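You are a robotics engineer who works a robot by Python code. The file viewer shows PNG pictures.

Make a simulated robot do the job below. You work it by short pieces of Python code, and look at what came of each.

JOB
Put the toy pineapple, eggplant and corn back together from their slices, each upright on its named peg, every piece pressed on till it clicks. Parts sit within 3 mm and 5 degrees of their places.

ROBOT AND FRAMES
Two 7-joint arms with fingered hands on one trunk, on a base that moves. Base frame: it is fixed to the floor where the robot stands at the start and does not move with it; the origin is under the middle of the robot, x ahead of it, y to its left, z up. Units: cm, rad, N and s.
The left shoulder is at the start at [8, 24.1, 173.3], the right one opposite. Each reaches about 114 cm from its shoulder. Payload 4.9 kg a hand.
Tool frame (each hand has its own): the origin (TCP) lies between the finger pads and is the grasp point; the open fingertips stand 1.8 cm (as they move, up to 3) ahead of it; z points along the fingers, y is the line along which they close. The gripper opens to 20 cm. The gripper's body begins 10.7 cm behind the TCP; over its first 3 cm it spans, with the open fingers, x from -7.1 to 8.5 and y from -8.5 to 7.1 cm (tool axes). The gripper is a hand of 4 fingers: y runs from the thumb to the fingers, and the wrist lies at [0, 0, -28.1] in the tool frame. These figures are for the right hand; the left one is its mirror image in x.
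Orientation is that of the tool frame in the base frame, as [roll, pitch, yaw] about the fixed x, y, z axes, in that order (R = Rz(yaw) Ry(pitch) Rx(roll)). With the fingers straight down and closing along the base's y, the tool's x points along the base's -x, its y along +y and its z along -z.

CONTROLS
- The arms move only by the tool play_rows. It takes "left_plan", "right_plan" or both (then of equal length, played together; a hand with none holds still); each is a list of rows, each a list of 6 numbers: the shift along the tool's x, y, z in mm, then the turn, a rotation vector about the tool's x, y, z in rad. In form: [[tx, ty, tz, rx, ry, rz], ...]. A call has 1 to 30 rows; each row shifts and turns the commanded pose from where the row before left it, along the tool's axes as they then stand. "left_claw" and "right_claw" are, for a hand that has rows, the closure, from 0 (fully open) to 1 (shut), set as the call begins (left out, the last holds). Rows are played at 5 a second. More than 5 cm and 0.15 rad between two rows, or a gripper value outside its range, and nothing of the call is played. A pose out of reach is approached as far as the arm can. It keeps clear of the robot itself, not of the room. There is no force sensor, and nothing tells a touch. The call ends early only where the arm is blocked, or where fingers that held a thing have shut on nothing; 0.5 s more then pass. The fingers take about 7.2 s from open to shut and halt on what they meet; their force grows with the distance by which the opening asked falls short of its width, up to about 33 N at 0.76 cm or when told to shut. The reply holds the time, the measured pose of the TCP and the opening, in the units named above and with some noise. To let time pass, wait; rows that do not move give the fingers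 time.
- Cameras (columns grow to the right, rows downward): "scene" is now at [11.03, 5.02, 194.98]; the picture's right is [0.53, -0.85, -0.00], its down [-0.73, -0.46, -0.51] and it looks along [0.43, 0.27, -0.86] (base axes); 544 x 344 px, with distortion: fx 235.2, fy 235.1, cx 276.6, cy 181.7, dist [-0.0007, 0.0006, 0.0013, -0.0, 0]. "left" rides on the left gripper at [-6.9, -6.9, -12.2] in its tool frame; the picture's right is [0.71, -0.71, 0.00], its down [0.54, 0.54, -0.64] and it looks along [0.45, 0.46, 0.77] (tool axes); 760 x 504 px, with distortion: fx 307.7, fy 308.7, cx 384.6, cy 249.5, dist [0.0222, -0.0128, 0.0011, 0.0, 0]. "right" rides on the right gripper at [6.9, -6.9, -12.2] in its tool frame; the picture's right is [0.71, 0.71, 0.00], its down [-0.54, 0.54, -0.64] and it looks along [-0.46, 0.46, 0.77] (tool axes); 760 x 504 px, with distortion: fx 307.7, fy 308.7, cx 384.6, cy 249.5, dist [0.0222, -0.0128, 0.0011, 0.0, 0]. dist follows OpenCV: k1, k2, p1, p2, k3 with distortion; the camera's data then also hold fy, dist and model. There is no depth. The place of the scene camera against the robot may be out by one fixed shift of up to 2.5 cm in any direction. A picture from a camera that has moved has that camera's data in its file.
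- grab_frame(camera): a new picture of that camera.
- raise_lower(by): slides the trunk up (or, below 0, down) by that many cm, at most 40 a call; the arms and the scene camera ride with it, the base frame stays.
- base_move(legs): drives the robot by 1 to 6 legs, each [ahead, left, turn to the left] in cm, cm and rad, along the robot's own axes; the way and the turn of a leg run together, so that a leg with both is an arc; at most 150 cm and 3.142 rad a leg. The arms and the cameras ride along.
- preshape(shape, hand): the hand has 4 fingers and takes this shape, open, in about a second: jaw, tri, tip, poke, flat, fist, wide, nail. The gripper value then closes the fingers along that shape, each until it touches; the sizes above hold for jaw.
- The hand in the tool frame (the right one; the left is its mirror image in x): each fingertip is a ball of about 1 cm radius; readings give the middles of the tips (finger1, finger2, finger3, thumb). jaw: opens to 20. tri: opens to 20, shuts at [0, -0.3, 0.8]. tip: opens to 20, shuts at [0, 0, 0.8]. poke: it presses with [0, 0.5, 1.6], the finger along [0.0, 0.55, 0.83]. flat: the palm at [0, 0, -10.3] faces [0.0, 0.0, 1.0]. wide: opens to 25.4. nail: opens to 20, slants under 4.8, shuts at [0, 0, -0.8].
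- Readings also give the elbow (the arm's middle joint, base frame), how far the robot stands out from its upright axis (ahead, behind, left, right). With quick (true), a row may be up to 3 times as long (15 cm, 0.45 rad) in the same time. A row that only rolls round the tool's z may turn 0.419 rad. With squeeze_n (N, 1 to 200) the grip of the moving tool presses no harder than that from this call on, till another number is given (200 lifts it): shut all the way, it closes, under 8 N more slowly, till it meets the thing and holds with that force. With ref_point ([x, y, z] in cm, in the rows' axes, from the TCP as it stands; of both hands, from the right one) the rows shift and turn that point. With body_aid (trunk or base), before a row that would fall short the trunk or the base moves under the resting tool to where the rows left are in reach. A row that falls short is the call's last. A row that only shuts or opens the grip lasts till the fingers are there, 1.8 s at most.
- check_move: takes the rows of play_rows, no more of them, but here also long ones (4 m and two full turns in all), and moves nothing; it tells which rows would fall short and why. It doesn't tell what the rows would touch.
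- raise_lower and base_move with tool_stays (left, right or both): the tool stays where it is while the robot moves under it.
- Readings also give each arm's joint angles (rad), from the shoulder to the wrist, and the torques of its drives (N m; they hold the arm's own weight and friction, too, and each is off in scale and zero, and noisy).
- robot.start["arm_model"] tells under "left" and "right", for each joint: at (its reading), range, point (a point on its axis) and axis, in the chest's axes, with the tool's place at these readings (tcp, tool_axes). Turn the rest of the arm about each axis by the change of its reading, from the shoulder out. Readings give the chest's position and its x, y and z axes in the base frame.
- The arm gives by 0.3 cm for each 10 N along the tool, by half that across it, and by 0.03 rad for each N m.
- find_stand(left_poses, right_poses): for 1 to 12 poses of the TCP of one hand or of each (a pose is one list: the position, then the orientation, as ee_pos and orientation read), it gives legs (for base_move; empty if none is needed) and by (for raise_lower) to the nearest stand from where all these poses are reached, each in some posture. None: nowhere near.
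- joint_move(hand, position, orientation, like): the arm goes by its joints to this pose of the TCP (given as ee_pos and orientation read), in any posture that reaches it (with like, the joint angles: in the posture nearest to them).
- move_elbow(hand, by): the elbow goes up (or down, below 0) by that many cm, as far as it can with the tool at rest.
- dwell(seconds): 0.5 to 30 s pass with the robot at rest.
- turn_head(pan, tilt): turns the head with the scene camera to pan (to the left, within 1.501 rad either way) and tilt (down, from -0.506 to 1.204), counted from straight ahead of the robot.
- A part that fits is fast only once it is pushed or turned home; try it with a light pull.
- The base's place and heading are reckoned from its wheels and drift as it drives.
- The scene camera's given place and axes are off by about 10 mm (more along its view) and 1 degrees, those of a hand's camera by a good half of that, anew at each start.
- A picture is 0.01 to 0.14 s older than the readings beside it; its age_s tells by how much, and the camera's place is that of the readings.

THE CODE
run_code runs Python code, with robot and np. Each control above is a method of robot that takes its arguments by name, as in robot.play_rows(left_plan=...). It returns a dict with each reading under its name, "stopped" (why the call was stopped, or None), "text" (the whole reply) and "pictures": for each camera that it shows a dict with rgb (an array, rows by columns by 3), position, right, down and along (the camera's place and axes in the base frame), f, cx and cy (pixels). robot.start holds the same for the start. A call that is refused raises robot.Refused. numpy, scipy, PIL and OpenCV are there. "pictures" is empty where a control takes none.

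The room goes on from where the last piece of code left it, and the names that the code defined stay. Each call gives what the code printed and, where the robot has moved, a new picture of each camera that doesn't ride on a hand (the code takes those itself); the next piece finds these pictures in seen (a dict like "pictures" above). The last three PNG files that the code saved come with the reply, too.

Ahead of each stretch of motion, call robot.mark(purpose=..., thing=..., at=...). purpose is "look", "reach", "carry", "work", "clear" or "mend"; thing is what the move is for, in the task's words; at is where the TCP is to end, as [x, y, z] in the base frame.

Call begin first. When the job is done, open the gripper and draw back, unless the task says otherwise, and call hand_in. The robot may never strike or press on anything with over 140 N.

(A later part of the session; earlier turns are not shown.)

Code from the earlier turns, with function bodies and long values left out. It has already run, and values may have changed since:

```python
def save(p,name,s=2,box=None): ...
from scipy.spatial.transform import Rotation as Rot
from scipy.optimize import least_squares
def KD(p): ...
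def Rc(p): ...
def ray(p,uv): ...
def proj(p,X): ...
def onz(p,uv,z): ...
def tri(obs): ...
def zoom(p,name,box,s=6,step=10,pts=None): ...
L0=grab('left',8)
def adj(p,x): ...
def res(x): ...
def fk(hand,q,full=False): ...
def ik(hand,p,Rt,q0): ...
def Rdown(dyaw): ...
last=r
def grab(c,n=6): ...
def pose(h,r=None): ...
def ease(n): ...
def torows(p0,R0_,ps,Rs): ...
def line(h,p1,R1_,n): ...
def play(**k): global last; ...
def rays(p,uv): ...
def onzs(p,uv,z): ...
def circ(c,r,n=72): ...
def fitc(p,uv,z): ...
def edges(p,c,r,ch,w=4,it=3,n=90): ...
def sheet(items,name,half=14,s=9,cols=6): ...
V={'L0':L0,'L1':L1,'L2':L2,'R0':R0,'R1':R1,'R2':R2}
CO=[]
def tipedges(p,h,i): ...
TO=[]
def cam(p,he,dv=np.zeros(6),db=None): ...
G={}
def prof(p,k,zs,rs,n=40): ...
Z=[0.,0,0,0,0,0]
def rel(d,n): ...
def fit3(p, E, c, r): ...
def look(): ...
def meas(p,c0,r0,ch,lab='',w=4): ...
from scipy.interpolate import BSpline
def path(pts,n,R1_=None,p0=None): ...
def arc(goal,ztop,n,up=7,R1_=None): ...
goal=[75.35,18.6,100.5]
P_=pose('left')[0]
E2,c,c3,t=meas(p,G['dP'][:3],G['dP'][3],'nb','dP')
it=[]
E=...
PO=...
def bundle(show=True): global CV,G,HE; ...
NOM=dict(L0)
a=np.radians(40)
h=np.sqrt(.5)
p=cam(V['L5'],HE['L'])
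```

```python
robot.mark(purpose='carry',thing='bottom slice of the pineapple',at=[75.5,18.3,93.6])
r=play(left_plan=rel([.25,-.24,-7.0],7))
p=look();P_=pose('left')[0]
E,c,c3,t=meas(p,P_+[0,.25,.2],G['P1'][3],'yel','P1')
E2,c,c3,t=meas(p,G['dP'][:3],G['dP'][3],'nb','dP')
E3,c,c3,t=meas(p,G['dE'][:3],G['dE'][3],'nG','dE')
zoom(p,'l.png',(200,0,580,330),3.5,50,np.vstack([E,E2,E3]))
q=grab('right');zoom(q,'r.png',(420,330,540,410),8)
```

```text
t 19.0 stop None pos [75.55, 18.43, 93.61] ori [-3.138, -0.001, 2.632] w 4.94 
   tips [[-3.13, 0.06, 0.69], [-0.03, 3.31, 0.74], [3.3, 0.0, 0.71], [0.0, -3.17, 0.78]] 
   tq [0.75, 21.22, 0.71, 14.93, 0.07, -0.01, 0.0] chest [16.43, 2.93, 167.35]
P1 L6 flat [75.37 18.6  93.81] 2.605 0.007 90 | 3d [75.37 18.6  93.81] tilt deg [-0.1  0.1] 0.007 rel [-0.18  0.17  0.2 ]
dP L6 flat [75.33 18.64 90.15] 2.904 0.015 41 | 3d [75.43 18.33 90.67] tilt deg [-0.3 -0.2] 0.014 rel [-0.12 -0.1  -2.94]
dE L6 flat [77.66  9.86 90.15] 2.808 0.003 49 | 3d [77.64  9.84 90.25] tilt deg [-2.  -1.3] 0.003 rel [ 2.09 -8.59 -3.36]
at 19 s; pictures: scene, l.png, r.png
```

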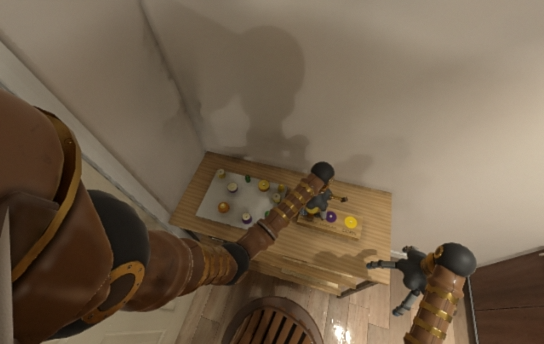

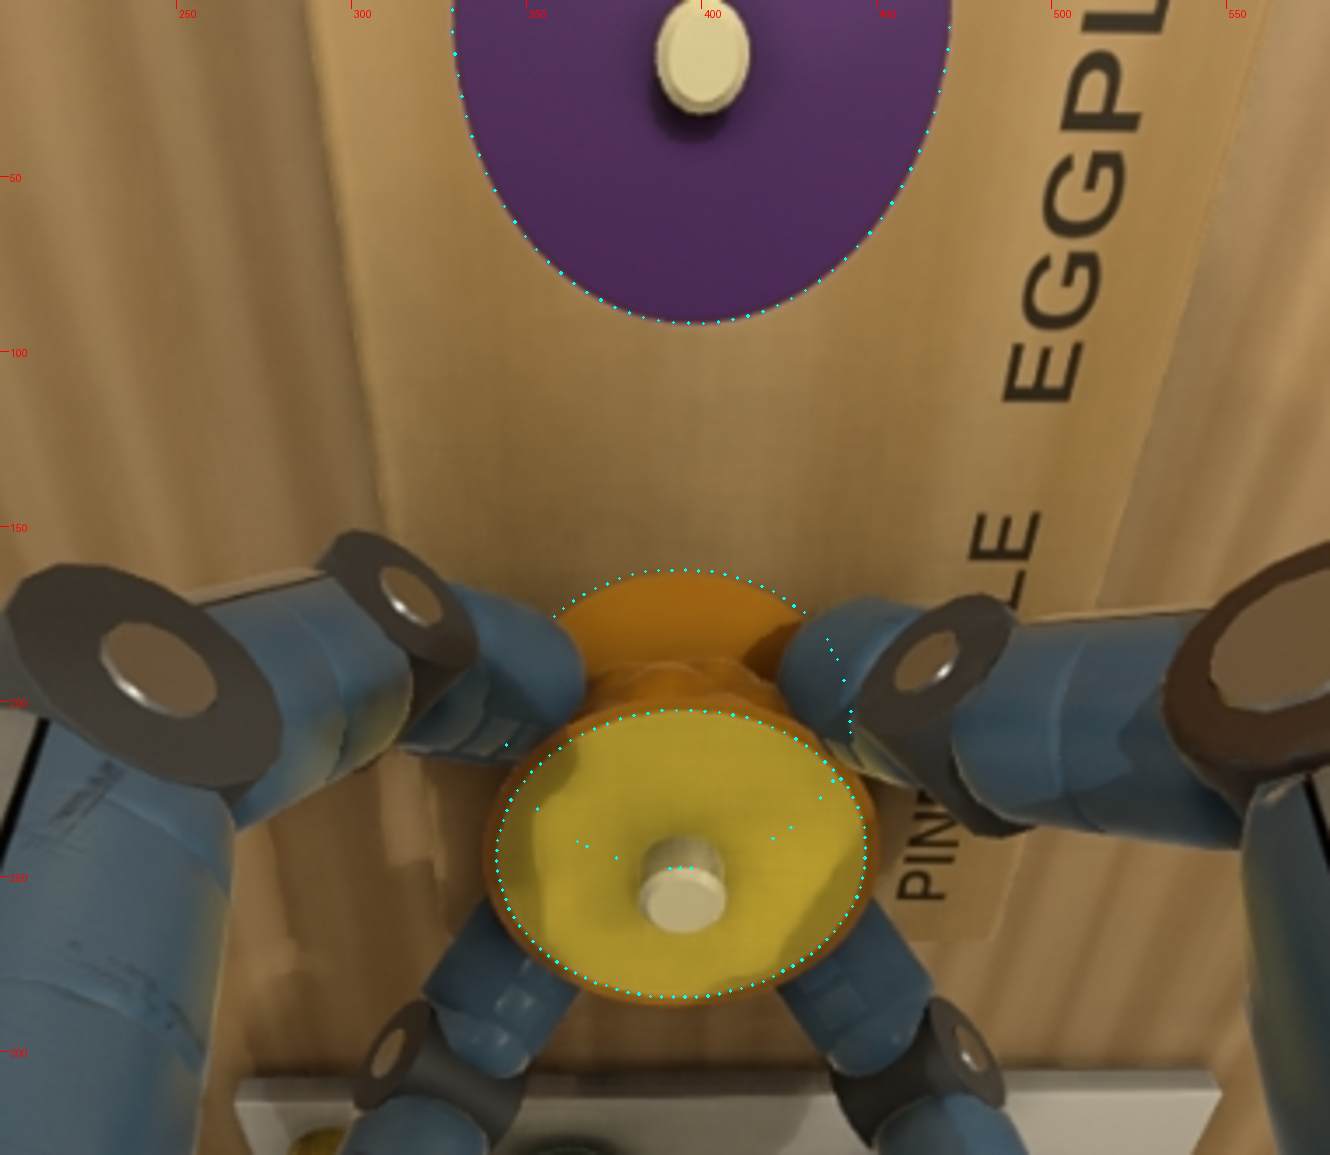

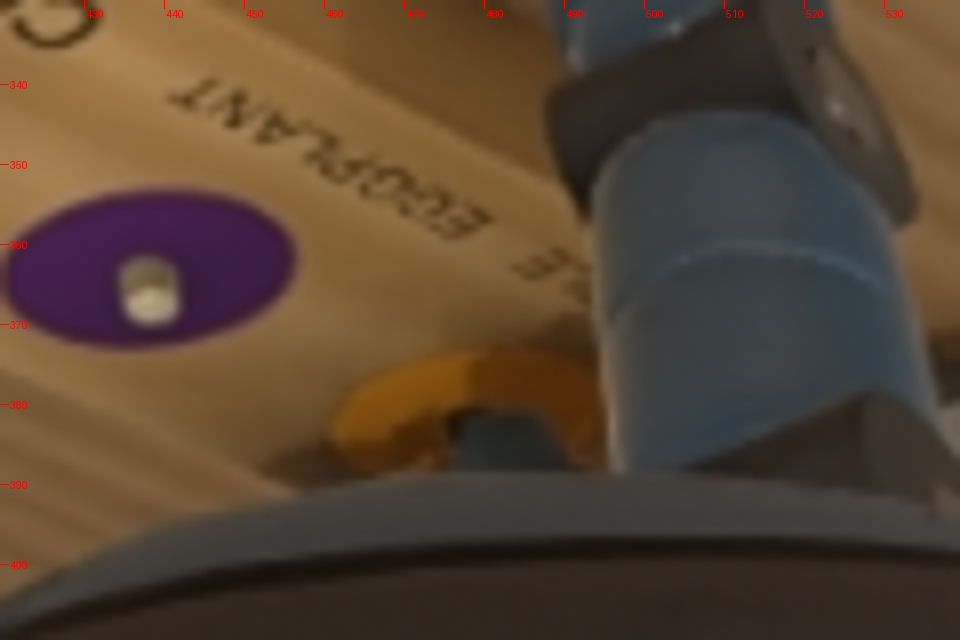

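```python
def force(r1,r0):
    tcp,_,pts,axs=fk('left',r1['left_joint angles'],True);J=np.cross(axs,(tcp-pts)/100)
    dt=np.array(r1['left_joint torques'])-r0['left_joint torques'];w=1/np.array([.4,.4,.4,.4,.12,.12,.1])
    return -np.linalg.lstsq(J*w[:,None],dt*w,rcond=None)[0]
CO.append(('L6','dE',E3))
free=last
robot.mark(purpose='work',thing='bottom slice of the pineapple',at=[75.5,18.4,92.3])
r=play(left_plan=rel([-.02,-.04,-1.75],7));print('F',force(last,free).round(1))
p=look();P_=pose('left')[0]
E,c,c3,t=meas(p,P_+[-.1,.2,.25],G['P1'][3],'yel','P1',w=6)
E3,c,c3,t=meas(p,G['dE'][:3],G['dE'][3],'nG','dE')
zoom(p,'l.png',(200,0,580,330),3.5,50,np.vstack([E,E3]))
```

```text
t 20.6 stop None pos [75.48, 18.4, 92.23] ori [-3.14, -0.001, 2.632] w 4.95 
   tips [[-3.13, 0.06, 0.69], [0.09, 3.27, 0.69], [3.3, 0.0, 0.71], [0.0, -3.17, 0.78]] 
   tq [-0.85, 18.16, -0.27, 9.59, 0.57, 1.3, -0.08] chest [16.07, 3.01, 167.35]
F [-4.6  2.9 14.2]
P1 L7 flat [75.44 18.78 92.48] 2.635 0.005 90 | 3d [75.47 18.68 92.6 ] tilt deg [-0.1 -0. ] 0.005 rel [-0.01  0.28  0.37]
dE L7 flat [77.79  9.98 90.15] 2.814 0.004 50 | 3d [77.77  9.94 90.29] tilt deg [-2.5 -2. ] 0.003 rel [ 2.29 -8.46 -1.94]
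at 21 s; pictures: scene, l.png
```

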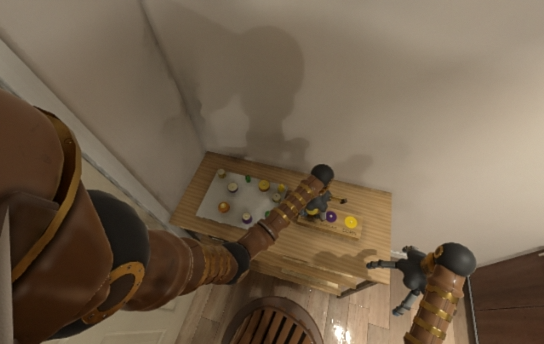

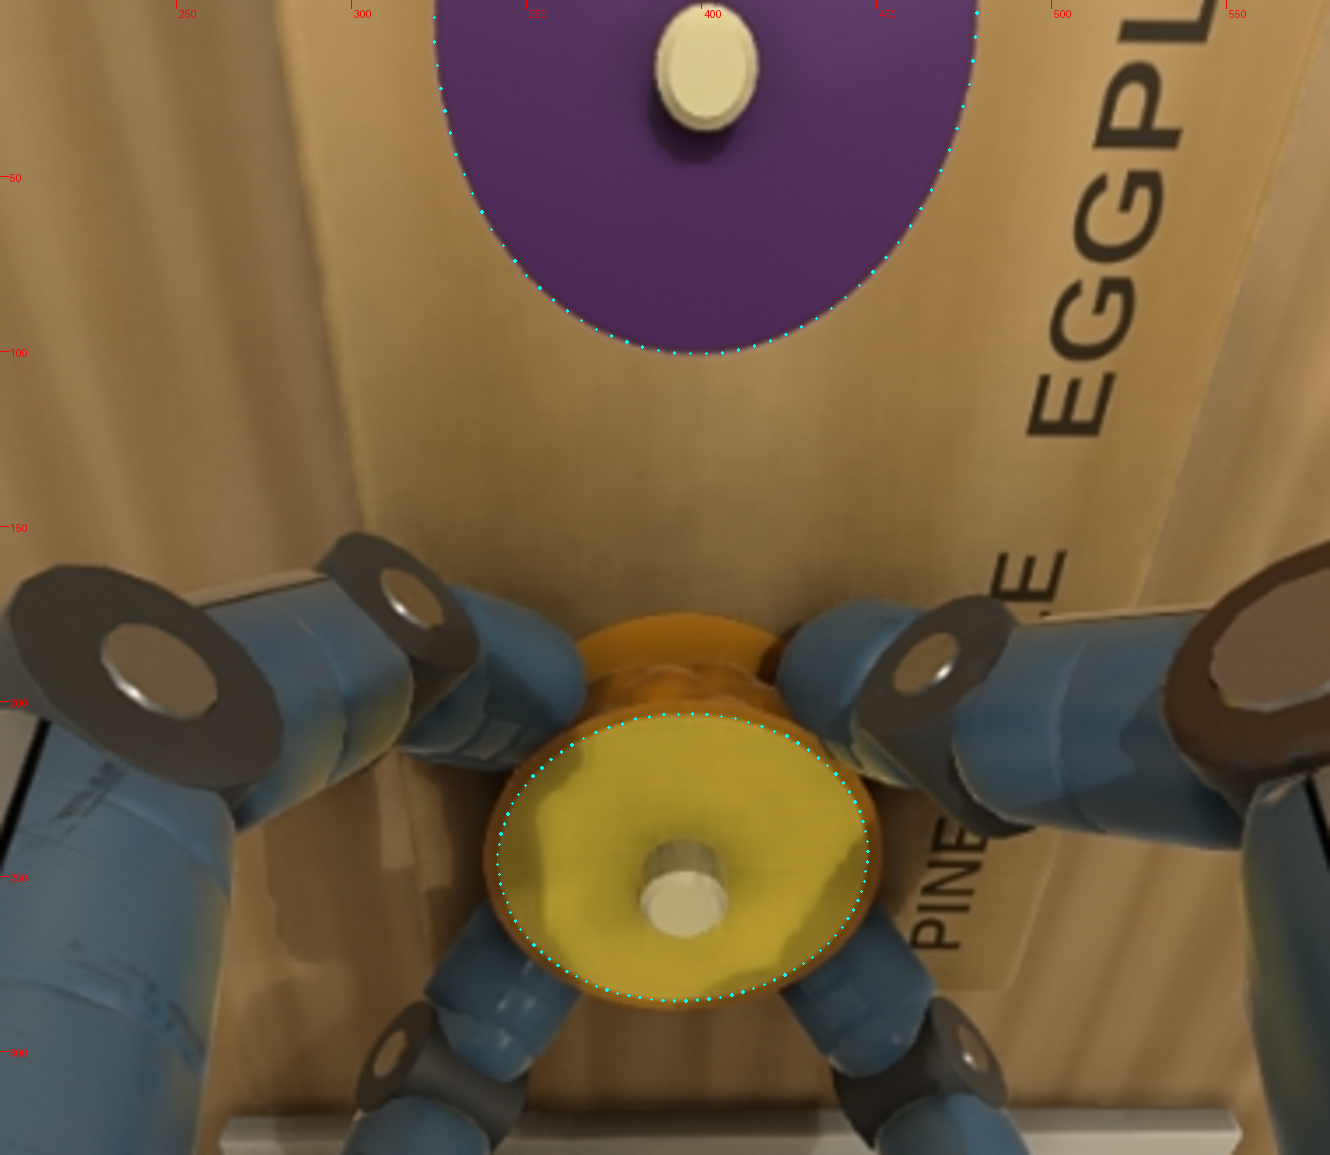

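```python
def state(pk,rk,ch,ref='dE',rch='nG',off=(0,.25,.3)):
    p=look();P_=pose('left')[0]
    E,c,c3,t=meas(p,P_+off,rk,ch,pk,w=6)
    E3,c,_,t=meas(p,G[ref][:3],G[ref][3],rch,ref);rr=fitc(p,E3,c[2])[1]
    cr=p['position']+(c-p['position'])*G[ref][3]/rr
    print('  piece in model frame',(c3-cr+G[ref][:3]).round(3),'cam',(p['position']-cr+G[ref][:3]).round(3),'F',force(last,free).round(1));return p
state('P1',G['P1'][3],'yel')
r=play(left_plan=rel([-.03,0,-.35],2));p=state('P1',G['P1'][3],'yel')
```

```text
P1 L8 flat [75.45 18.74 92.53] 2.624 0.006 90 | 3d [75.47 18.68 92.6 ] tilt deg [-0. -0.] 0.006 rel [-0.01  0.28  0.37]
dE L8 flat [77.79  9.98 90.15] 2.814 0.003 50 | 3d [77.77  9.94 90.29] tilt deg [-2.7 -2.1] 0.003 rel [ 2.29 -8.46 -1.94]
  piece in model frame [75.396 18.626 92.517] cam [ 78.545   9.348 104.276] F [-4.6  2.9 14.2]
t 21.3 stop None pos [75.49, 18.39, 92.2] ori [3.141, 0.0, 2.631] w 5.0 
   tips [[-3.13, 0.06, 0.69], [0.09, 3.27, 0.69], [3.3, 0.0, 0.71], [0.0, -3.17, 0.78]] 
   tq [-1.47, 17.41, -0.35, 8.19, 0.8, 2.09, 0.06] chest [16.12, 2.93, 167.33]
P1 L9 flat [75.44 18.75 92.5 ] 2.629 0.006 90 | 3d [75.46 18.68 92.59] tilt deg [ 0. -0.] 0.005 rel [-0.03  0.29  0.39]
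dE L9 flat [77.79  9.98 90.15] 2.814 0.003 50 | 3d [77.78  9.96 90.26] tilt deg [-1.5 -1. ] 0.003 rel [ 2.29 -8.43 -1.94]
  piece in model frame [75.394 18.625 92.513] cam [ 78.557   9.327 104.24 ] F [-7.2  4.2 19.5]
at 21 s; pictures: scene
```

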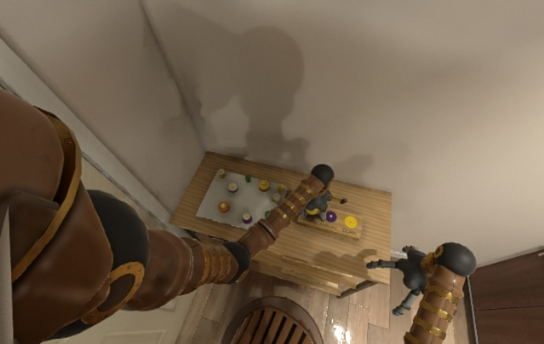

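```python
robot.mark(purpose='work',thing='bottom slice of the pineapple',at=[75.5,18.4,92.5])
r=play(left_plan=rel([0,0,1.08],4));p=state('P1',G['P1'][3],'yel')
```

```text
t 22.4 stop None pos [75.47, 18.4, 92.28] ori [-3.139, -0.001, 2.635] w 4.96 
   tips [[-3.13, 0.06, 0.69], [0.0, 3.35, 0.77], [3.3, 0.0, 0.71], [0.0, -3.17, 0.78]] 
   tq [0.09, 23.57, 0.14, 17.05, 0.45, 0.14, -0.03] chest [16.58, 3.01, 167.36]
P1 L10 flat [75.49 18.64 92.58] 2.608 0.006 90 | 3d [75.49 18.63 92.6 ] tilt deg [-0.1  0.2] 0.005 rel [0.02 0.23 0.32]
dE L10 flat [77.81  9.9  90.15] 2.821 0.004 50 | 3d [77.79  9.87 90.33] tilt deg [-3.  -1.6] 0.004 rel [ 2.32 -8.53 -1.95]
  piece in model frame [75.397 18.64  92.483] cam [ 78.554   9.41  104.313] F [-0.2  1.5 -4.5]
at 22 s; pictures: scene
```

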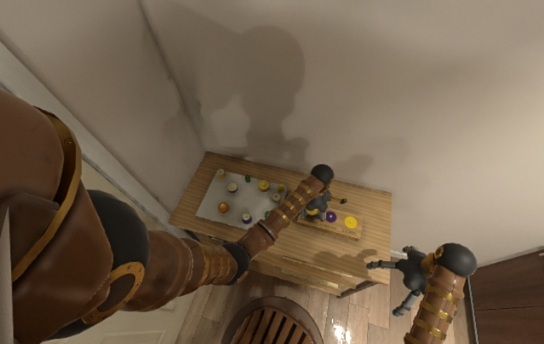

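```python
cn=cam(NOM,HE['L'])
def ony(uv,y):
    d=ray(cn,uv);return cn['position']+d*(y-cn['position'][1])/d[1]
for w,a,b in [(20,(159,60),(122,144)),(7.5,(287,148),(205,172)),(4.5,(317,170),(245,191))]:
    print(w,ony(a,-1.05).round(2),ony(b,-1.2).round(2))
print('C3',tri([(CV['R0'],(388,346.5)),(CV['R1'],(449.5,330))]),onz(CV['L5'],(309,287),86.83))
print('E3',tri([(CV['R0'],(443,307)),(CV['R1'],(538,273.5))]))
zoom(CV['L2'],'a.png',(240,180,320,250),10);zoom(CV['L3'],'b.png',(210,255,290,345),10);zoom(CV['R0'],'c.png',(435,340,480,380),16,5)
```

```text
20 [-10.47  -1.05  -2.09] [-9.12 -1.2  -6.  ]
7.5 [-6.56 -1.05 -1.35] [-7.8  -1.2  -5.27]
4.5 [-5.29 -1.05 -1.2 ] [-6.88 -1.2  -5.01]
C3 (array([79.81653243, 37.20535871, 90.52711883]), [array([0. , 0.1]), array([-0. , -0.1])]) [79.63865071 38.32626787 86.83      ]
E3 (array([64.35227384, 34.71224505, 91.31952367]), [array([0.1, 0.1]), array([-0.1, -0.2])])
at 22 s; pictures: a.png, b.png, c.png
```

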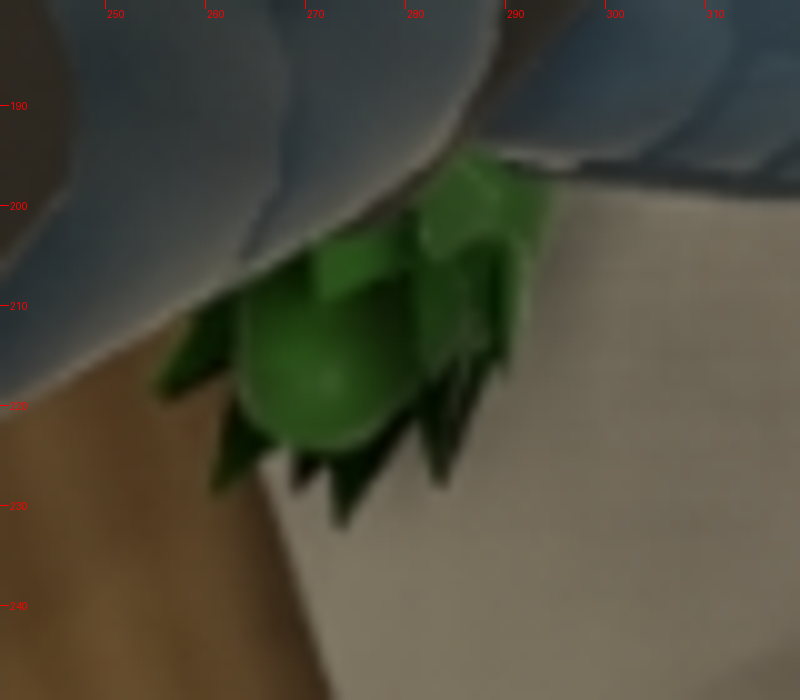

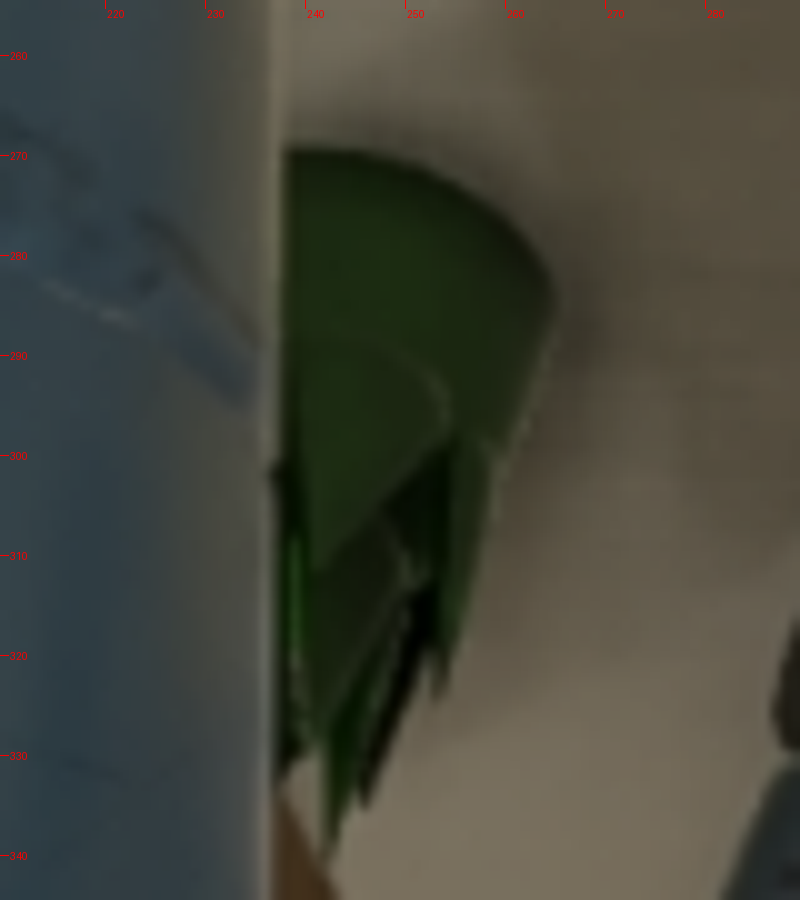

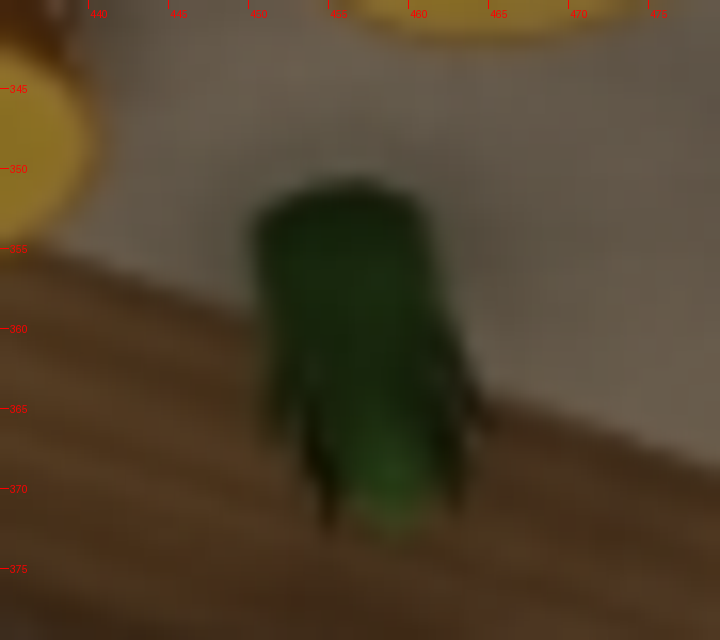

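```python
print('P4',tri([(CV['R0'],(458.8,369.5)),(CV['L2'],(272.5,215))]))
E=np.array([(238,269),(244,269.7),(250,271),(256,274.2),(261,278.5),(264.5,283)]);print(fitc(CV['L3'],E,86.83)[:2])
ZM=86.83
PC={'P2':(76.23,44.97,2.9,89.3),'P3':(56.63,54.91,2.8,89.3),'P4':(75.0,53.8,1.7,91.3),'E1':(66.89,57.02,2.55,90.1),'E2':(57.8,42.21,2.5,90.3),'E3':(64.35,34.71,1.9,91.3),
'C1':(73.42,36.05,2.05,90.15),'C2':(70.64,67.23,2.,90.2),'C3':(79.82,37.2,1.8,90.8)}
def fing(w):
    rt=w/2+.95;k=np.interp(rt,[1,3.25,4.7,11],[3.3,5.29,6.56,10.5]);m=np.interp(rt,[1,3.25,4.7,11],[5.4,6.88,7.8,9.1])
    A=np.array([[rt,0,1.],[k,2.05,1.3],[m,6,1.5],[5.3,11.5,1.7]]);t=np.linspace(0,3,40)
    return np.stack([np.interp(t,range(4),A[:,i]) for i in range(3)],1)
def clear(xy,ztip,w,yaw,obs):
    F=fing(w);best=(99,None)
    for a in np.radians(yaw+np.arange(4)*90):
        X=np.c_[xy[0]+F[:,0]*np.cos(a),xy[1]+F[:,0]*np.sin(a),ztip+F[:,1]]
        for k,(x,y,r,z) in obs.items():
            d=(np.hypot(np.maximum(np.hypot(X[:,0]-x,X[:,1]-y)-r,0),np.maximum(X[:,2]-z,0))-F[:,2]).min()
            if d<best[0]:best=(round(float(d),1),k)
    return best
ks=list(PC)
for i,k in enumerate(ks):
    print(k,[(y,*clear(PC[k][:2],88.3,2*PC[k][2]+1.4,y,{j:PC[j] for j in ks[i+1:]})) for y in(-45,-37,-29,-20)])
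```

```text
P4 (array([74.89087707, 53.32771362, 90.83888098]), [array([-0.4, -0.1]), array([0.6, 0.8])])
(array([75.27719805, 54.12158588, 86.83      ]), np.float64(1.3843860045019953))
P2 [(-45, 0.2, 'C3'), (-37, 0.6, 'C1'), (-29, -0.0, 'C1'), (-20, -0.4, 'C1')]
P3 [(-45, 2.4, 'E1'), (-37, 3.2, 'E1'), (-29, 3.2, 'E1'), (-20, 2.2, 'E1')]
P4 [(-45, 0.5, 'E1'), (-37, -0.0, 'E1'), (-29, -0.4, 'E1'), (-20, -0.5, 'E1')]
E1 [(-45, 2.5, 'C2'), (-37, 1.9, 'C2'), (-29, 1.5, 'C2'), (-20, 1.3, 'C2')]
E2 [(-45, 0.2, 'E3'), (-37, 0.6, 'E3'), (-29, 1.2, 'E3'), (-20, 2.0, 'E3')]
E3 [(-45, 2.4, 'C1'), (-37, 3.2, 'C1'), (-29, 2.5, 'C1'), (-20, 1.7, 'C1')]
C1 [(-45, 0.6, 'C3'), (-37, 1.4, 'C3'), (-29, 1.1, 'C3'), (-20, 0.2, 'C3')]
C2 [(-45, 22.3, 'C3'), (-37, 22.9, 'C3'), (-29, 23.7, 'C3'), (-20, 23.0, 'C3')]
C3 [(-45, 99, None), (-37, 99, None), (-29, 99, None), (-20, 99, None)]
at 22 s; pictures: none, as the robot has not moved
```

```python
def hop(goal,ztop,n,R1_=None):
    P_=pose('left')[0];g=np.array(goal,float);d=g-P_
    pts=[[*P_[:2],P_[2]+.55*(ztop-P_[2])],[*P_[:2],ztop],[*(P_+.5*d)[:2],ztop+.5],[*g[:2],ztop],[*g[:2],g[2]+.55*(ztop-g[2])],g]
    return path(pts,n,R1_)
def release(w,thing,dz=-.15):
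    robot.mark(purpose='clear',thing=thing,at=[float(a) for a in pose('left')[0]])
    n=int(np.ceil((w-last['left_grip_width'])/2.8/.2))
    return play(left_plan=rel([0,0,dz],1)+[Z]*max(1,n-2),left_claw=1-w/20)
release(7.2,'bottom slice of the pineapple')
if last['left_grip_width']>6.8:
    goal=[76.23,44.97,89.0]
    robot.mark(purpose='reach',thing='middle slice of the pineapple',at=goal)
    r=play(left_plan=hop(goal,98,20,Rdown(-39)))
    p=look();E,c,c3,t=meas(p,G['P2'][:3],G['P2'][3],'yel','P2',w=6)
    zoom(p,'l.png',(0,0,760,504),2,50,E)
```

```text
t 23.7 stop None pos [75.28, 18.36, 92.46] ori [-3.139, 0.0, 2.633] w 7.33 
   tips [[-4.61, 0.04, 0.77], [0.02, 4.66, 0.82], [4.55, -0.02, 0.8], [-0.02, -4.4, 0.78]] 
   tq [0.67, 21.73, 0.33, 13.36, 0.11, -0.03, -0.03] chest [16.3, 3.0, 167.32]
t 28.1 stop None pos [76.48, 45.01, 89.02] ori [-3.142, -0.002, 2.462] w 7.07 
   tips [[-4.61, 0.04, 0.77], [0.02, 4.66, 0.82], [4.6, 0.02, 0.9], [-0.02, -4.4, 0.78]] 
   tq [0.14, 23.6, 1.01, 12.49, 0.1, -0.22, 0.01] chest [16.26, 3.1, 167.21]
P2 L11 flat [76.21 45.03 89.27] 2.625 0.007 89 | 3d [76.22 44.95 89.36] tilt deg [-0.1  0.1] 0.006 rel [-0.26 -0.06  0.34]
at 28 s; pictures: scene, l.png
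```

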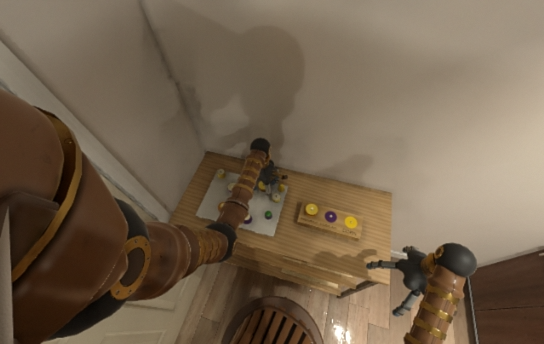

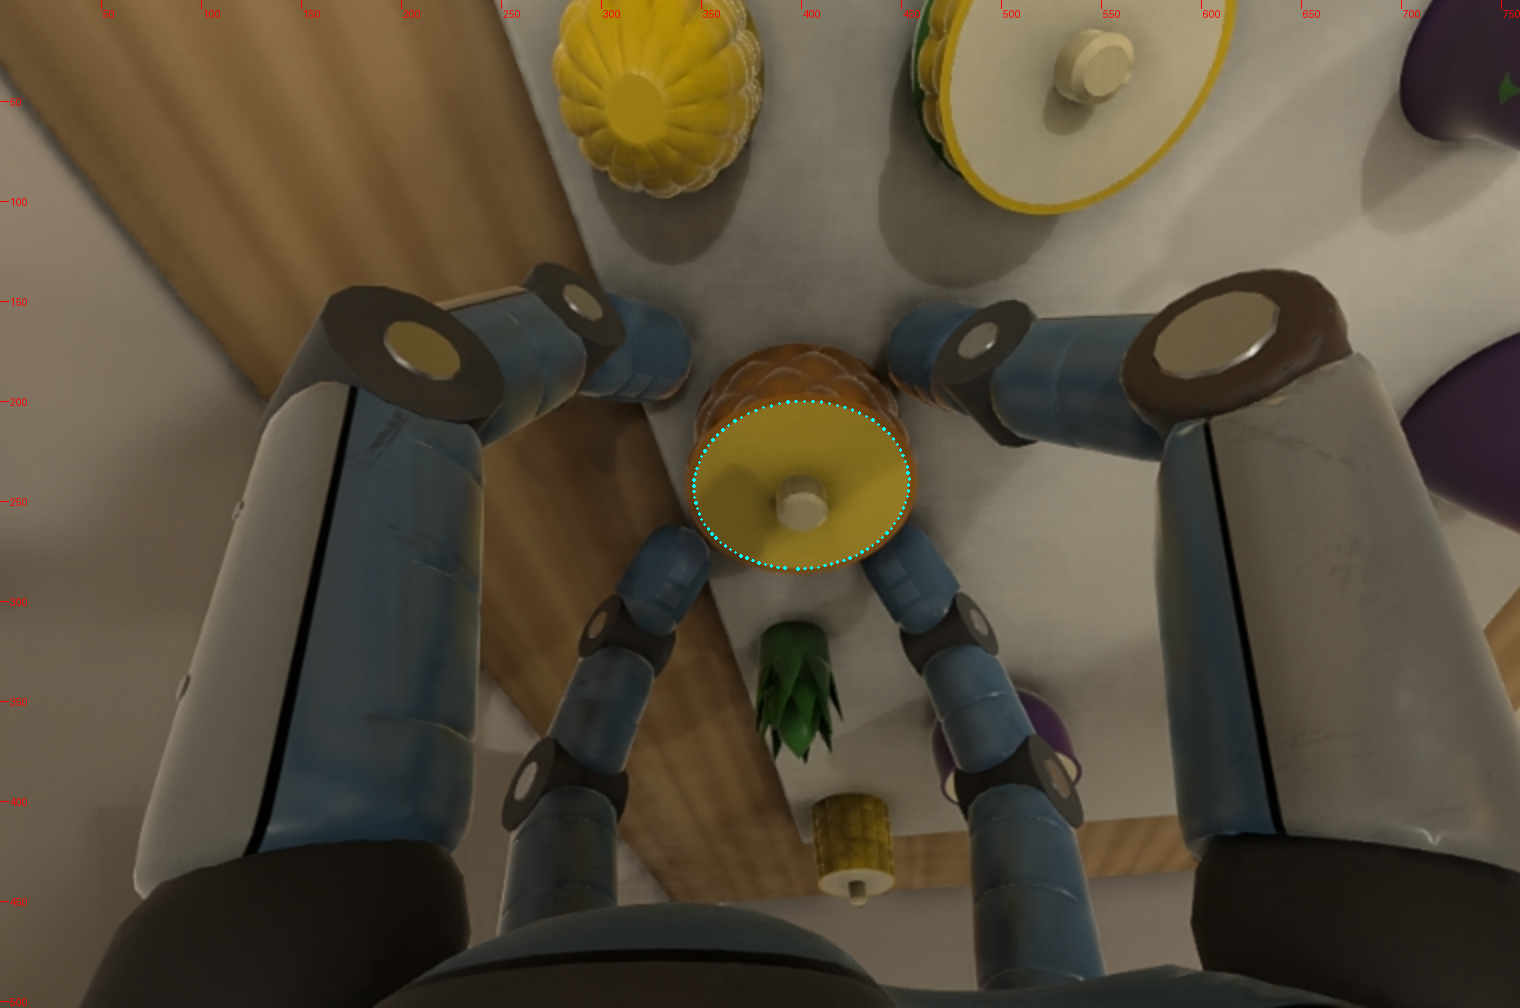

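```python
CO.append((p['name'],'P2',E))
for k in('C1','C2'):
    E_,*_=meas(p,G[k][:3],G[k][3],'b',k,w=4);CO.append((p['name'],k,E_))
def tcpc(p):
    q=V[p['name']];Rt=Rc(q)@Rc(NOM).T;return q['position']-Rt@NOM['position']
off=c3-tcpc(p);print(off,tcpc(p))
r=play(left_plan=rel([off[0],off[1]-.08,0],1)+[Z]*5,left_claw=1)
p=look();E,c,c3,t=meas(p,c3,G['P2'][3],'yel','P2',w=6);off=c3-tcpc(p);print('in hand',off)
if last['left_grip_width']>4 and np.abs(t).max()<.03:
    goal=[float(a) for a in np.array([75.40,18.62,92.52+2.4+6.5])-off]
    robot.mark(purpose='carry',thing='middle slice of the pineapple',at=goal)
    r=play(left_plan=arc(goal,goal[2]+.5,15))
    p=look();E,c,c3,t=meas(p,tcpc(p)+off,G['P2'][3],'yel','P2');off=c3-tcpc(p);print('in hand',off)
    E2,c,d3,t=meas(p,[75.4,18.62,92.52],G['P1'][3],'yel','P1',w=5);print('d',d3-c3)
    E3,c,_,t=meas(p,G['dE'][:3],G['dE'][3],'nG','dE')
    zoom(p,'l.png',(200,0,580,330),3.5,50,np.vstack([E,E2,E3]))
```

```text
C1 L11 flat [73.37 36.01 90.11] 1.874 0.004 55 | 3d [73.4  36.01 90.18] tilt deg [0. 0.] 0.004 rel [-3.08 -9.    1.16]
C2 L11 flat [70.66 67.27 90.2 ] 1.737 0.032 79 | 3d [70.95 65.99 90.63] tilt deg [0.2 0.5] 0.028 rel [-5.53 20.98  1.61]
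[-0.26780165 -0.10191506  0.34665889] [76.49254603 45.05175431 89.01256982]
t 30.2 stop None pos [76.15, 44.83, 89.03] ori [-3.14, -0.002, 2.462] w 5.14 
   tips [[-3.36, 0.14, 0.72], [0.07, 3.37, 0.83], [3.37, 0.03, 0.77], [-0.05, -3.34, 0.73]] 
   tq [0.44, 24.57, 0.23, 14.58, 0.1, -0.03, -0.06] chest [16.31, 3.12, 167.2]
P2 L12 flat [76.11 45.07 89.36] 2.617 0.009 90 | 3d [76.12 45.01 89.44] tilt deg [-0.3  0.4] 0.006 rel [-0.03  0.18  0.41]
in hand [-0.02782747  0.17775874  0.5048206 ]
t 34.3 stop None pos [75.36, 18.41, 100.72] ori [3.14, -0.002, 2.462] w 5.18 
   tips [[-3.32, 0.01, 0.72], [-0.09, 3.45, 0.7], [3.39, -0.02, 0.74], [-0.03, -3.3, 0.7]] 
   tq [-0.09, 22.75, 0.77, 13.79, 0.17, -0.2, 0.11] chest [16.5, 2.99, 167.32]
P2 L13 flat [ 75.24  18.77 101.25] 2.648 0.009 90 | 3d [ 75.27  18.58 101.47] tilt deg [0.2 0.5] 0.006 rel [-0.09  0.17  0.75]
in hand [0.00460138 0.15024111 0.72263509]
P1 L13 flat [75.39 18.58 92.52] 2.606 0.006 51 | 3d [75.39 18.59 92.51] tilt deg [-0.2 -0.2] 0.006 rel [ 0.03  0.18 -8.21]
d [ 0.12053266  0.00415321 -8.95989694]
dE L13 flat [77.71  9.87 90.15] 2.798 0.005 49 | 3d [77.7   9.87 90.12] tilt deg [-1.2  0.1] 0.005 rel [  2.34  -8.54 -10.6 ]
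at 34 s; pictures: scene, l.png
```

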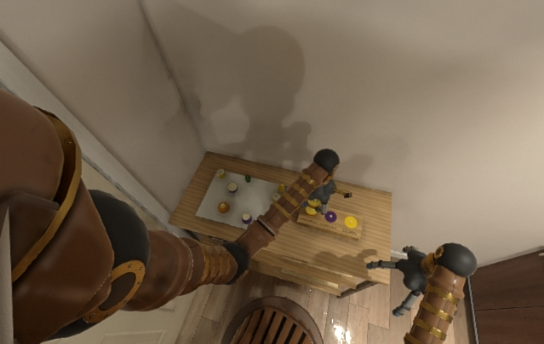

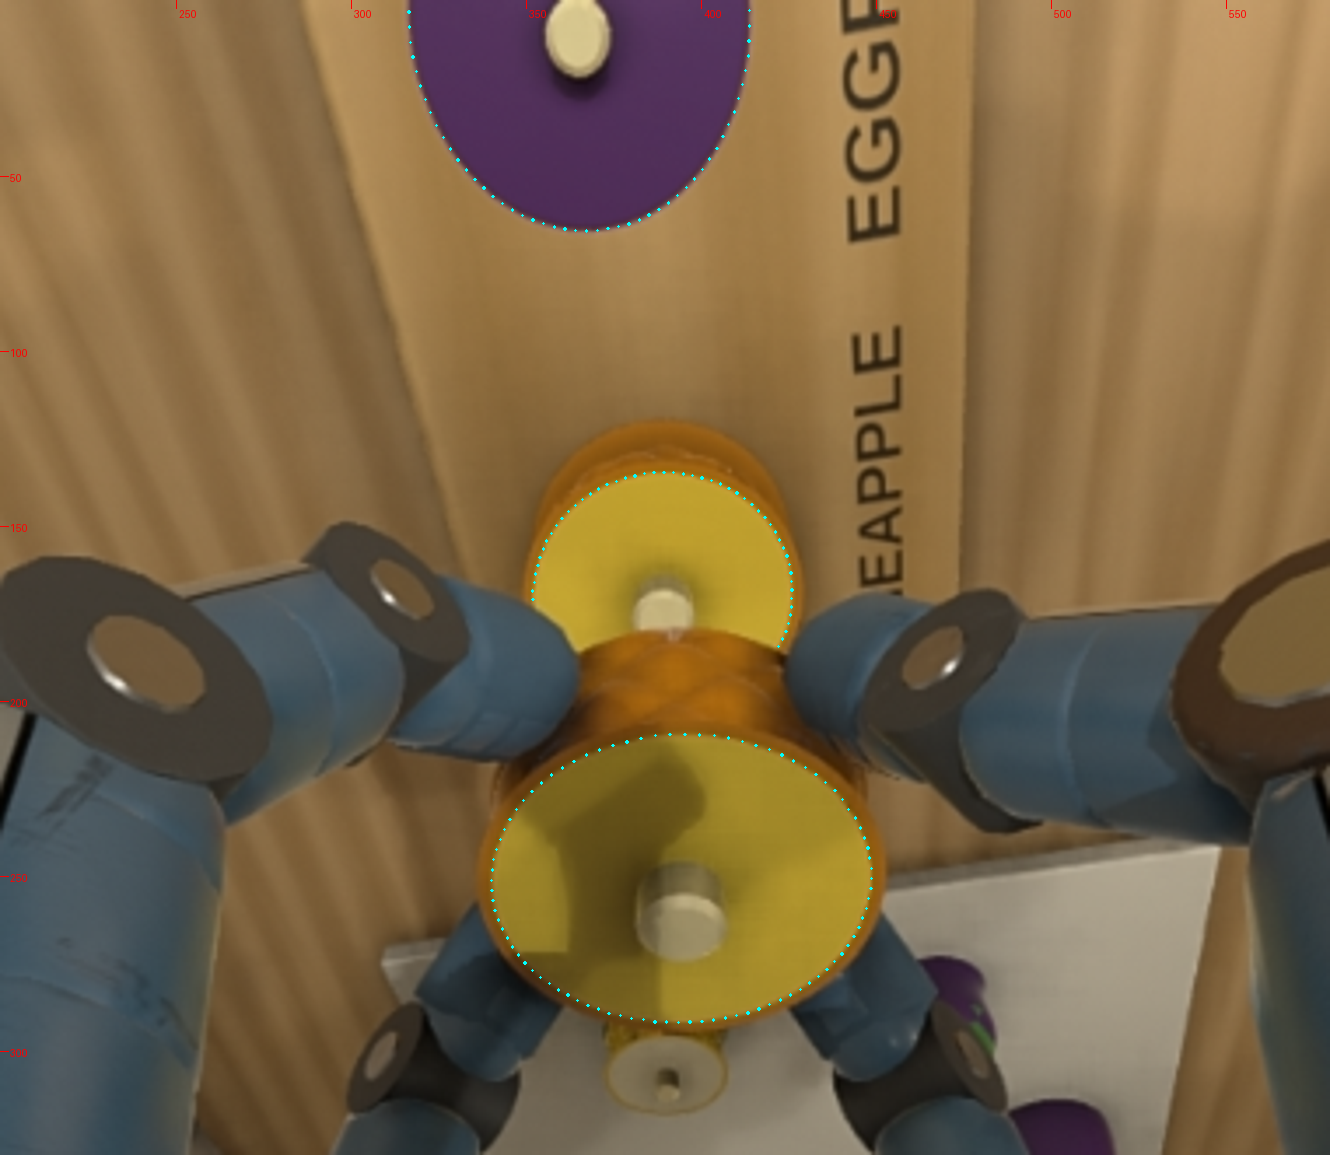

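```python
CO.append((p['name'],'dE',E3))
def viewoff(p,ref='dE',rch='nG'):
    E3,c,_,t=meas(p,G[ref][:3],G[ref][3],rch,ref);rr=fitc(p,E3,c[2])[1]
    cr=p['position']+(c-p['position'])*(G[ref][3]+.007)/rr
    return cr-G[ref][:3]
def where(pk,rk,ch,**k):
    global off,p
    p=look();E,c,c3,t=meas(p,tcpc(p)+off,rk,ch,pk,w=7);off=c3-tcpc(p);m=c3-viewoff(p,**k)
    print('  piece in model frame',m.round(3),'in hand',off.round(2),'F',force(last,free).round(1));return m,t
T=np.array([75.40,18.61,92.52+2.38])
robot.mark(purpose='carry',thing='middle slice of the pineapple',at=[75.5,18.4,95.3])
r=play(left_plan=rel([.12,0,-5.4],5));free=last
m,t=where('P2',G['P2'][3],'yel')
d=T-m;print(d)
if np.hypot(*d[:2])<.2 and -1.7<d[2]<-.8:
    robot.mark(purpose='work',thing='middle slice of the pineapple',at=[75.5,18.4,94.0])
    r=play(left_plan=rel([d[0],d[1],-.2],1)+rel([0,0,d[2]+.2-.75],5))
    m,t=where('P2',G['P2'][3],'yel')
zoom(p,'l.png',(200,0,580,330),3.5,50)
```

```text
t 35.8 stop None pos [75.45, 18.34, 95.28] ori [3.14, -0.002, 2.462] w 5.18 
   tips [[-3.31, 0.06, 0.69], [-0.02, 3.41, 0.7], [3.39, -0.02, 0.74], [-0.03, -3.3, 0.7]] 
   tq [0.33, 22.32, 0.64, 14.53, 0.1, 0.02, -0.03] chest [16.5, 2.98, 167.32]
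P2 L14 flat [75.37 18.4  96.02] 2.598 0.01 87 | 3d [75.37 18.4  96.02] tilt deg [0.2 0.5] 0.006 rel [-0.08  0.06  0.74]
dE L14 flat [77.65  9.7  90.15] 2.789 0.003 51 | 3d [77.66  9.68 90.1 ] tilt deg [ 0.6 -1.8] 0.003 rel [ 2.21 -8.66 -5.18]
  piece in model frame [75.438 18.61  96.127] in hand [-0.01  0.16  0.73] F [-0. -0. -0.]
[-0.03793665  0.00010849 -1.22682787]
t 37.2 stop None pos [75.46, 18.34, 94.11] ori [3.14, -0.002, 2.462] w 5.2 
   tips [[-3.28, 0.03, 0.63], [0.03, 3.29, 0.76], [3.39, -0.02, 0.74], [0.01, -3.34, 0.72]] 
   tq [1.7, 16.51, 0.73, 7.02, -0.29, 1.31, -0.07] chest [16.1, 2.99, 167.22]
P2 L15 flat [75.34 18.77 94.91] 2.625 0.006 89 | 3d [75.35 18.69 95.  ] tilt deg [-0.1  0.1] 0.006 rel [-0.11  0.35  0.89]
dE L15 flat [77.67  9.99 90.15] 2.815 0.003 51 | 3d [77.68  9.95 90.29] tilt deg [ 2.1 -2.1] 0.003 rel [ 2.22 -8.39 -3.82]
  piece in model frame [75.4   18.624 94.949] in hand [-0.04  0.15  0.82] F [-5.1 -0.8 19.9]
at 37 s; pictures: scene, l.png
```

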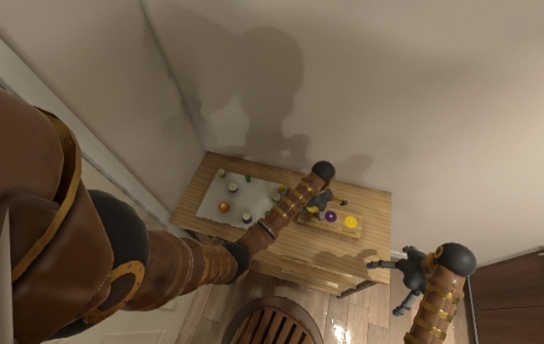

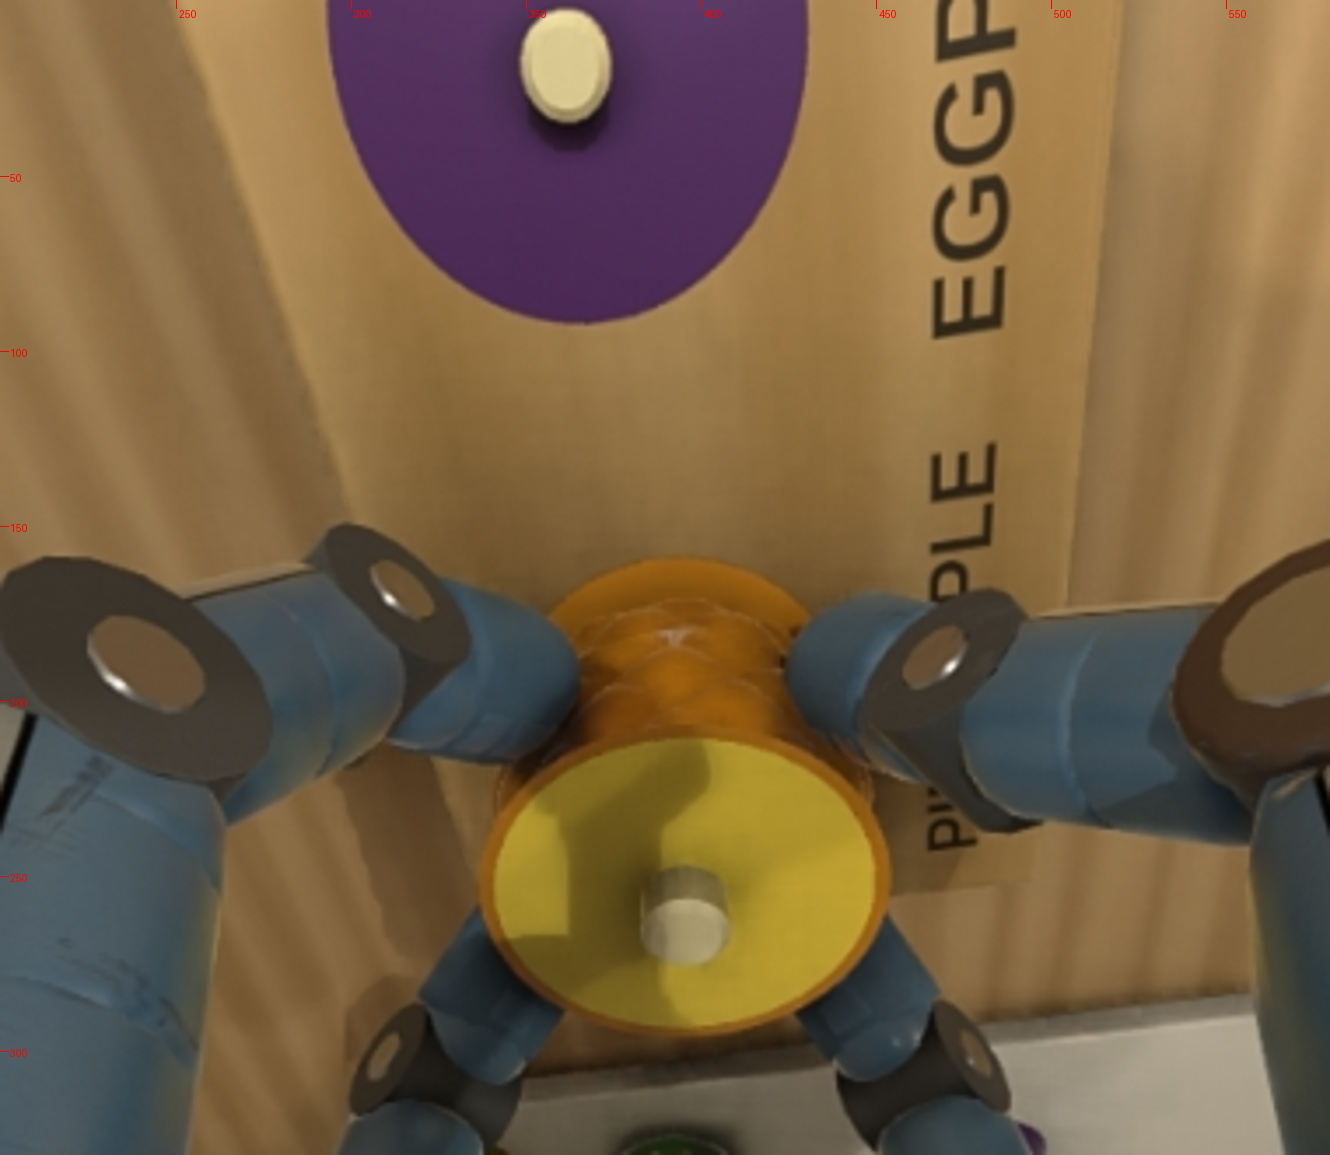

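```python
robot.mark(purpose='work',thing='middle slice of the pineapple',at=[75.5,18.4,94.4])
r=play(left_plan=rel([0,0,1.05],3));m,t=where('P2',G['P2'][3],'yel')
G['P3'],zoom(CV['L5'],'a.png',(410,360,465,410),14,5,prof(CV['L5'],'P3',[89.26,88.06,86.86],[1.42,2.45,2.77]))
zoom(CV['L2'],'b.png',(425,215,500,285),10,5,prof(CV['L2'],'P3',[89.26,88.06,86.86],[1.42,2.45,2.77]))
```

```text
t 38.0 stop None pos [75.54, 18.29, 94.38] ori [-3.142, -0.002, 2.462] w 5.2 
   tips [[-3.28, 0.03, 0.63], [0.02, 3.41, 0.71], [3.39, -0.02, 0.74], [0.01, -3.34, 0.72]] 
   tq [0.95, 23.55, 0.67, 16.53, -0.05, -0.22, -0.01] chest [16.5, 3.03, 167.26]
P2 L16 flat [75.61 18.42 95.05] 2.583 0.006 89 | 3d [75.59 18.49 94.98] tilt deg [-0.2  0.2] 0.005 rel [0.05 0.2  0.6 ]
dE L16 flat [77.92  9.79 90.15] 2.806 0.003 51 | 3d [77.94  9.75 90.26] tilt deg [ 2.9 -2.1] 0.003 rel [ 2.4  -8.54 -4.12]
  piece in model frame [75.395 18.616 94.973] in hand [-0.03  0.13  0.74] F [ 0.9 -0.7 -4.4]
at 38 s; pictures: scene, a.png, b.png
```

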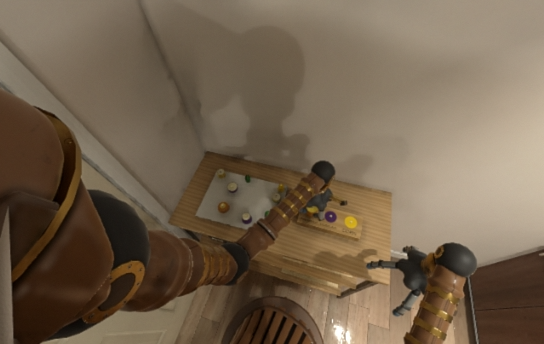

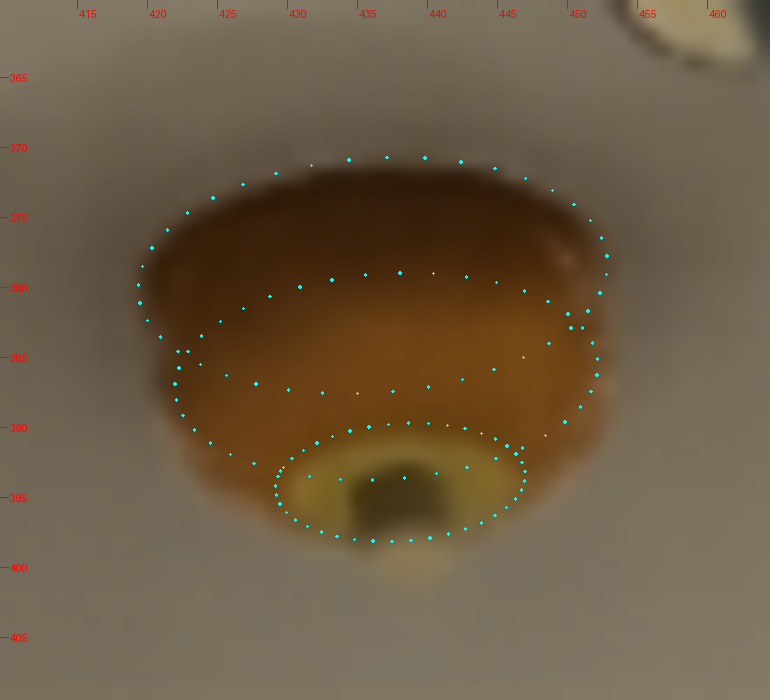

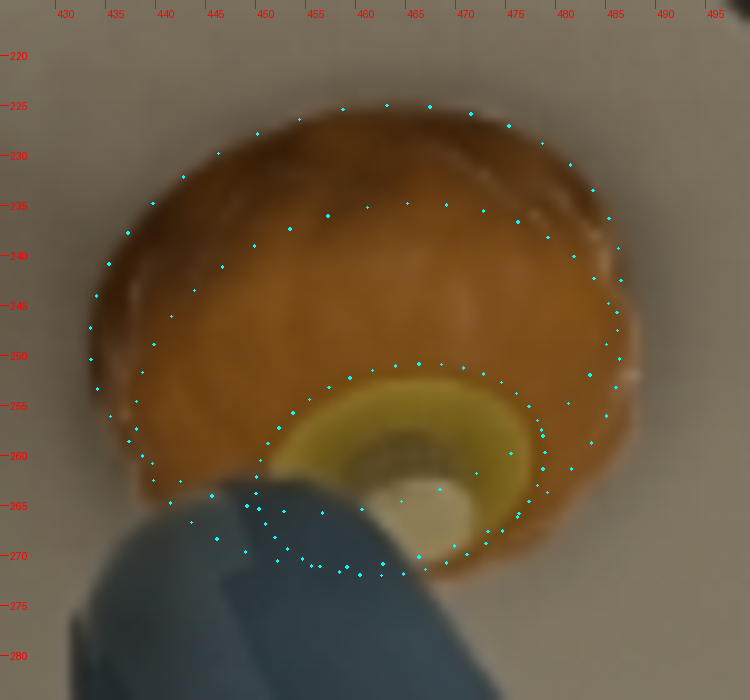

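```python
release(7.2,'middle slice of the pineapple')
if last['left_grip_width']>6.8:
    goal=[56.63,54.85,88.8]
    robot.mark(purpose='reach',thing='top slice of the pineapple',at=goal)
    r=play(left_plan=hop(goal,99,22))
    p=look();E,c,c3,t=meas(p,G['P3'][:3],G['P3'][3],'yel','P3',w=6);off=c-tcpc(p);print(off,tcpc(p))
    zoom(p,'l.png',(0,0,760,504),2,50,E)
```

```text
t 39.1 stop None pos [75.51, 18.46, 94.38] ori [3.14, 0.0, 2.462] w 7.24 
   tips [[-4.42, 0.12, 0.77], [-0.03, 4.37, 0.7], [4.4, -0.01, 0.8], [0.02, -4.5, 0.8]] 
   tq [0.43, 21.08, 0.94, 13.99, 0.11, -0.15, 0.02] chest [16.39, 2.86, 167.36]
t 43.7 stop None pos [56.65, 54.88, 88.94] ori [-3.141, 0.002, 2.461] w 7.25 
   tips [[-4.51, -0.08, 0.79], [-0.04, 4.47, 0.83], [4.55, -0.02, 0.73], [0.04, -4.63, 0.84]] 
   tq [1.28, 11.76, 0.67, 11.6, 0.08, 0.13, -0.08] chest [16.22, 3.11, 167.4]
P3 L17 flat [56.59 55.07 89.26] 1.319 0.006 90 | 3d [56.6  54.99 89.35] tilt deg [0.  0.4] 0.005 rel [-0.05  0.11  0.41]
[-0.1122972   0.12718321  0.25747859] [56.70470897 54.93984066 89.00217852]
at 44 s; pictures: scene, l.png
```

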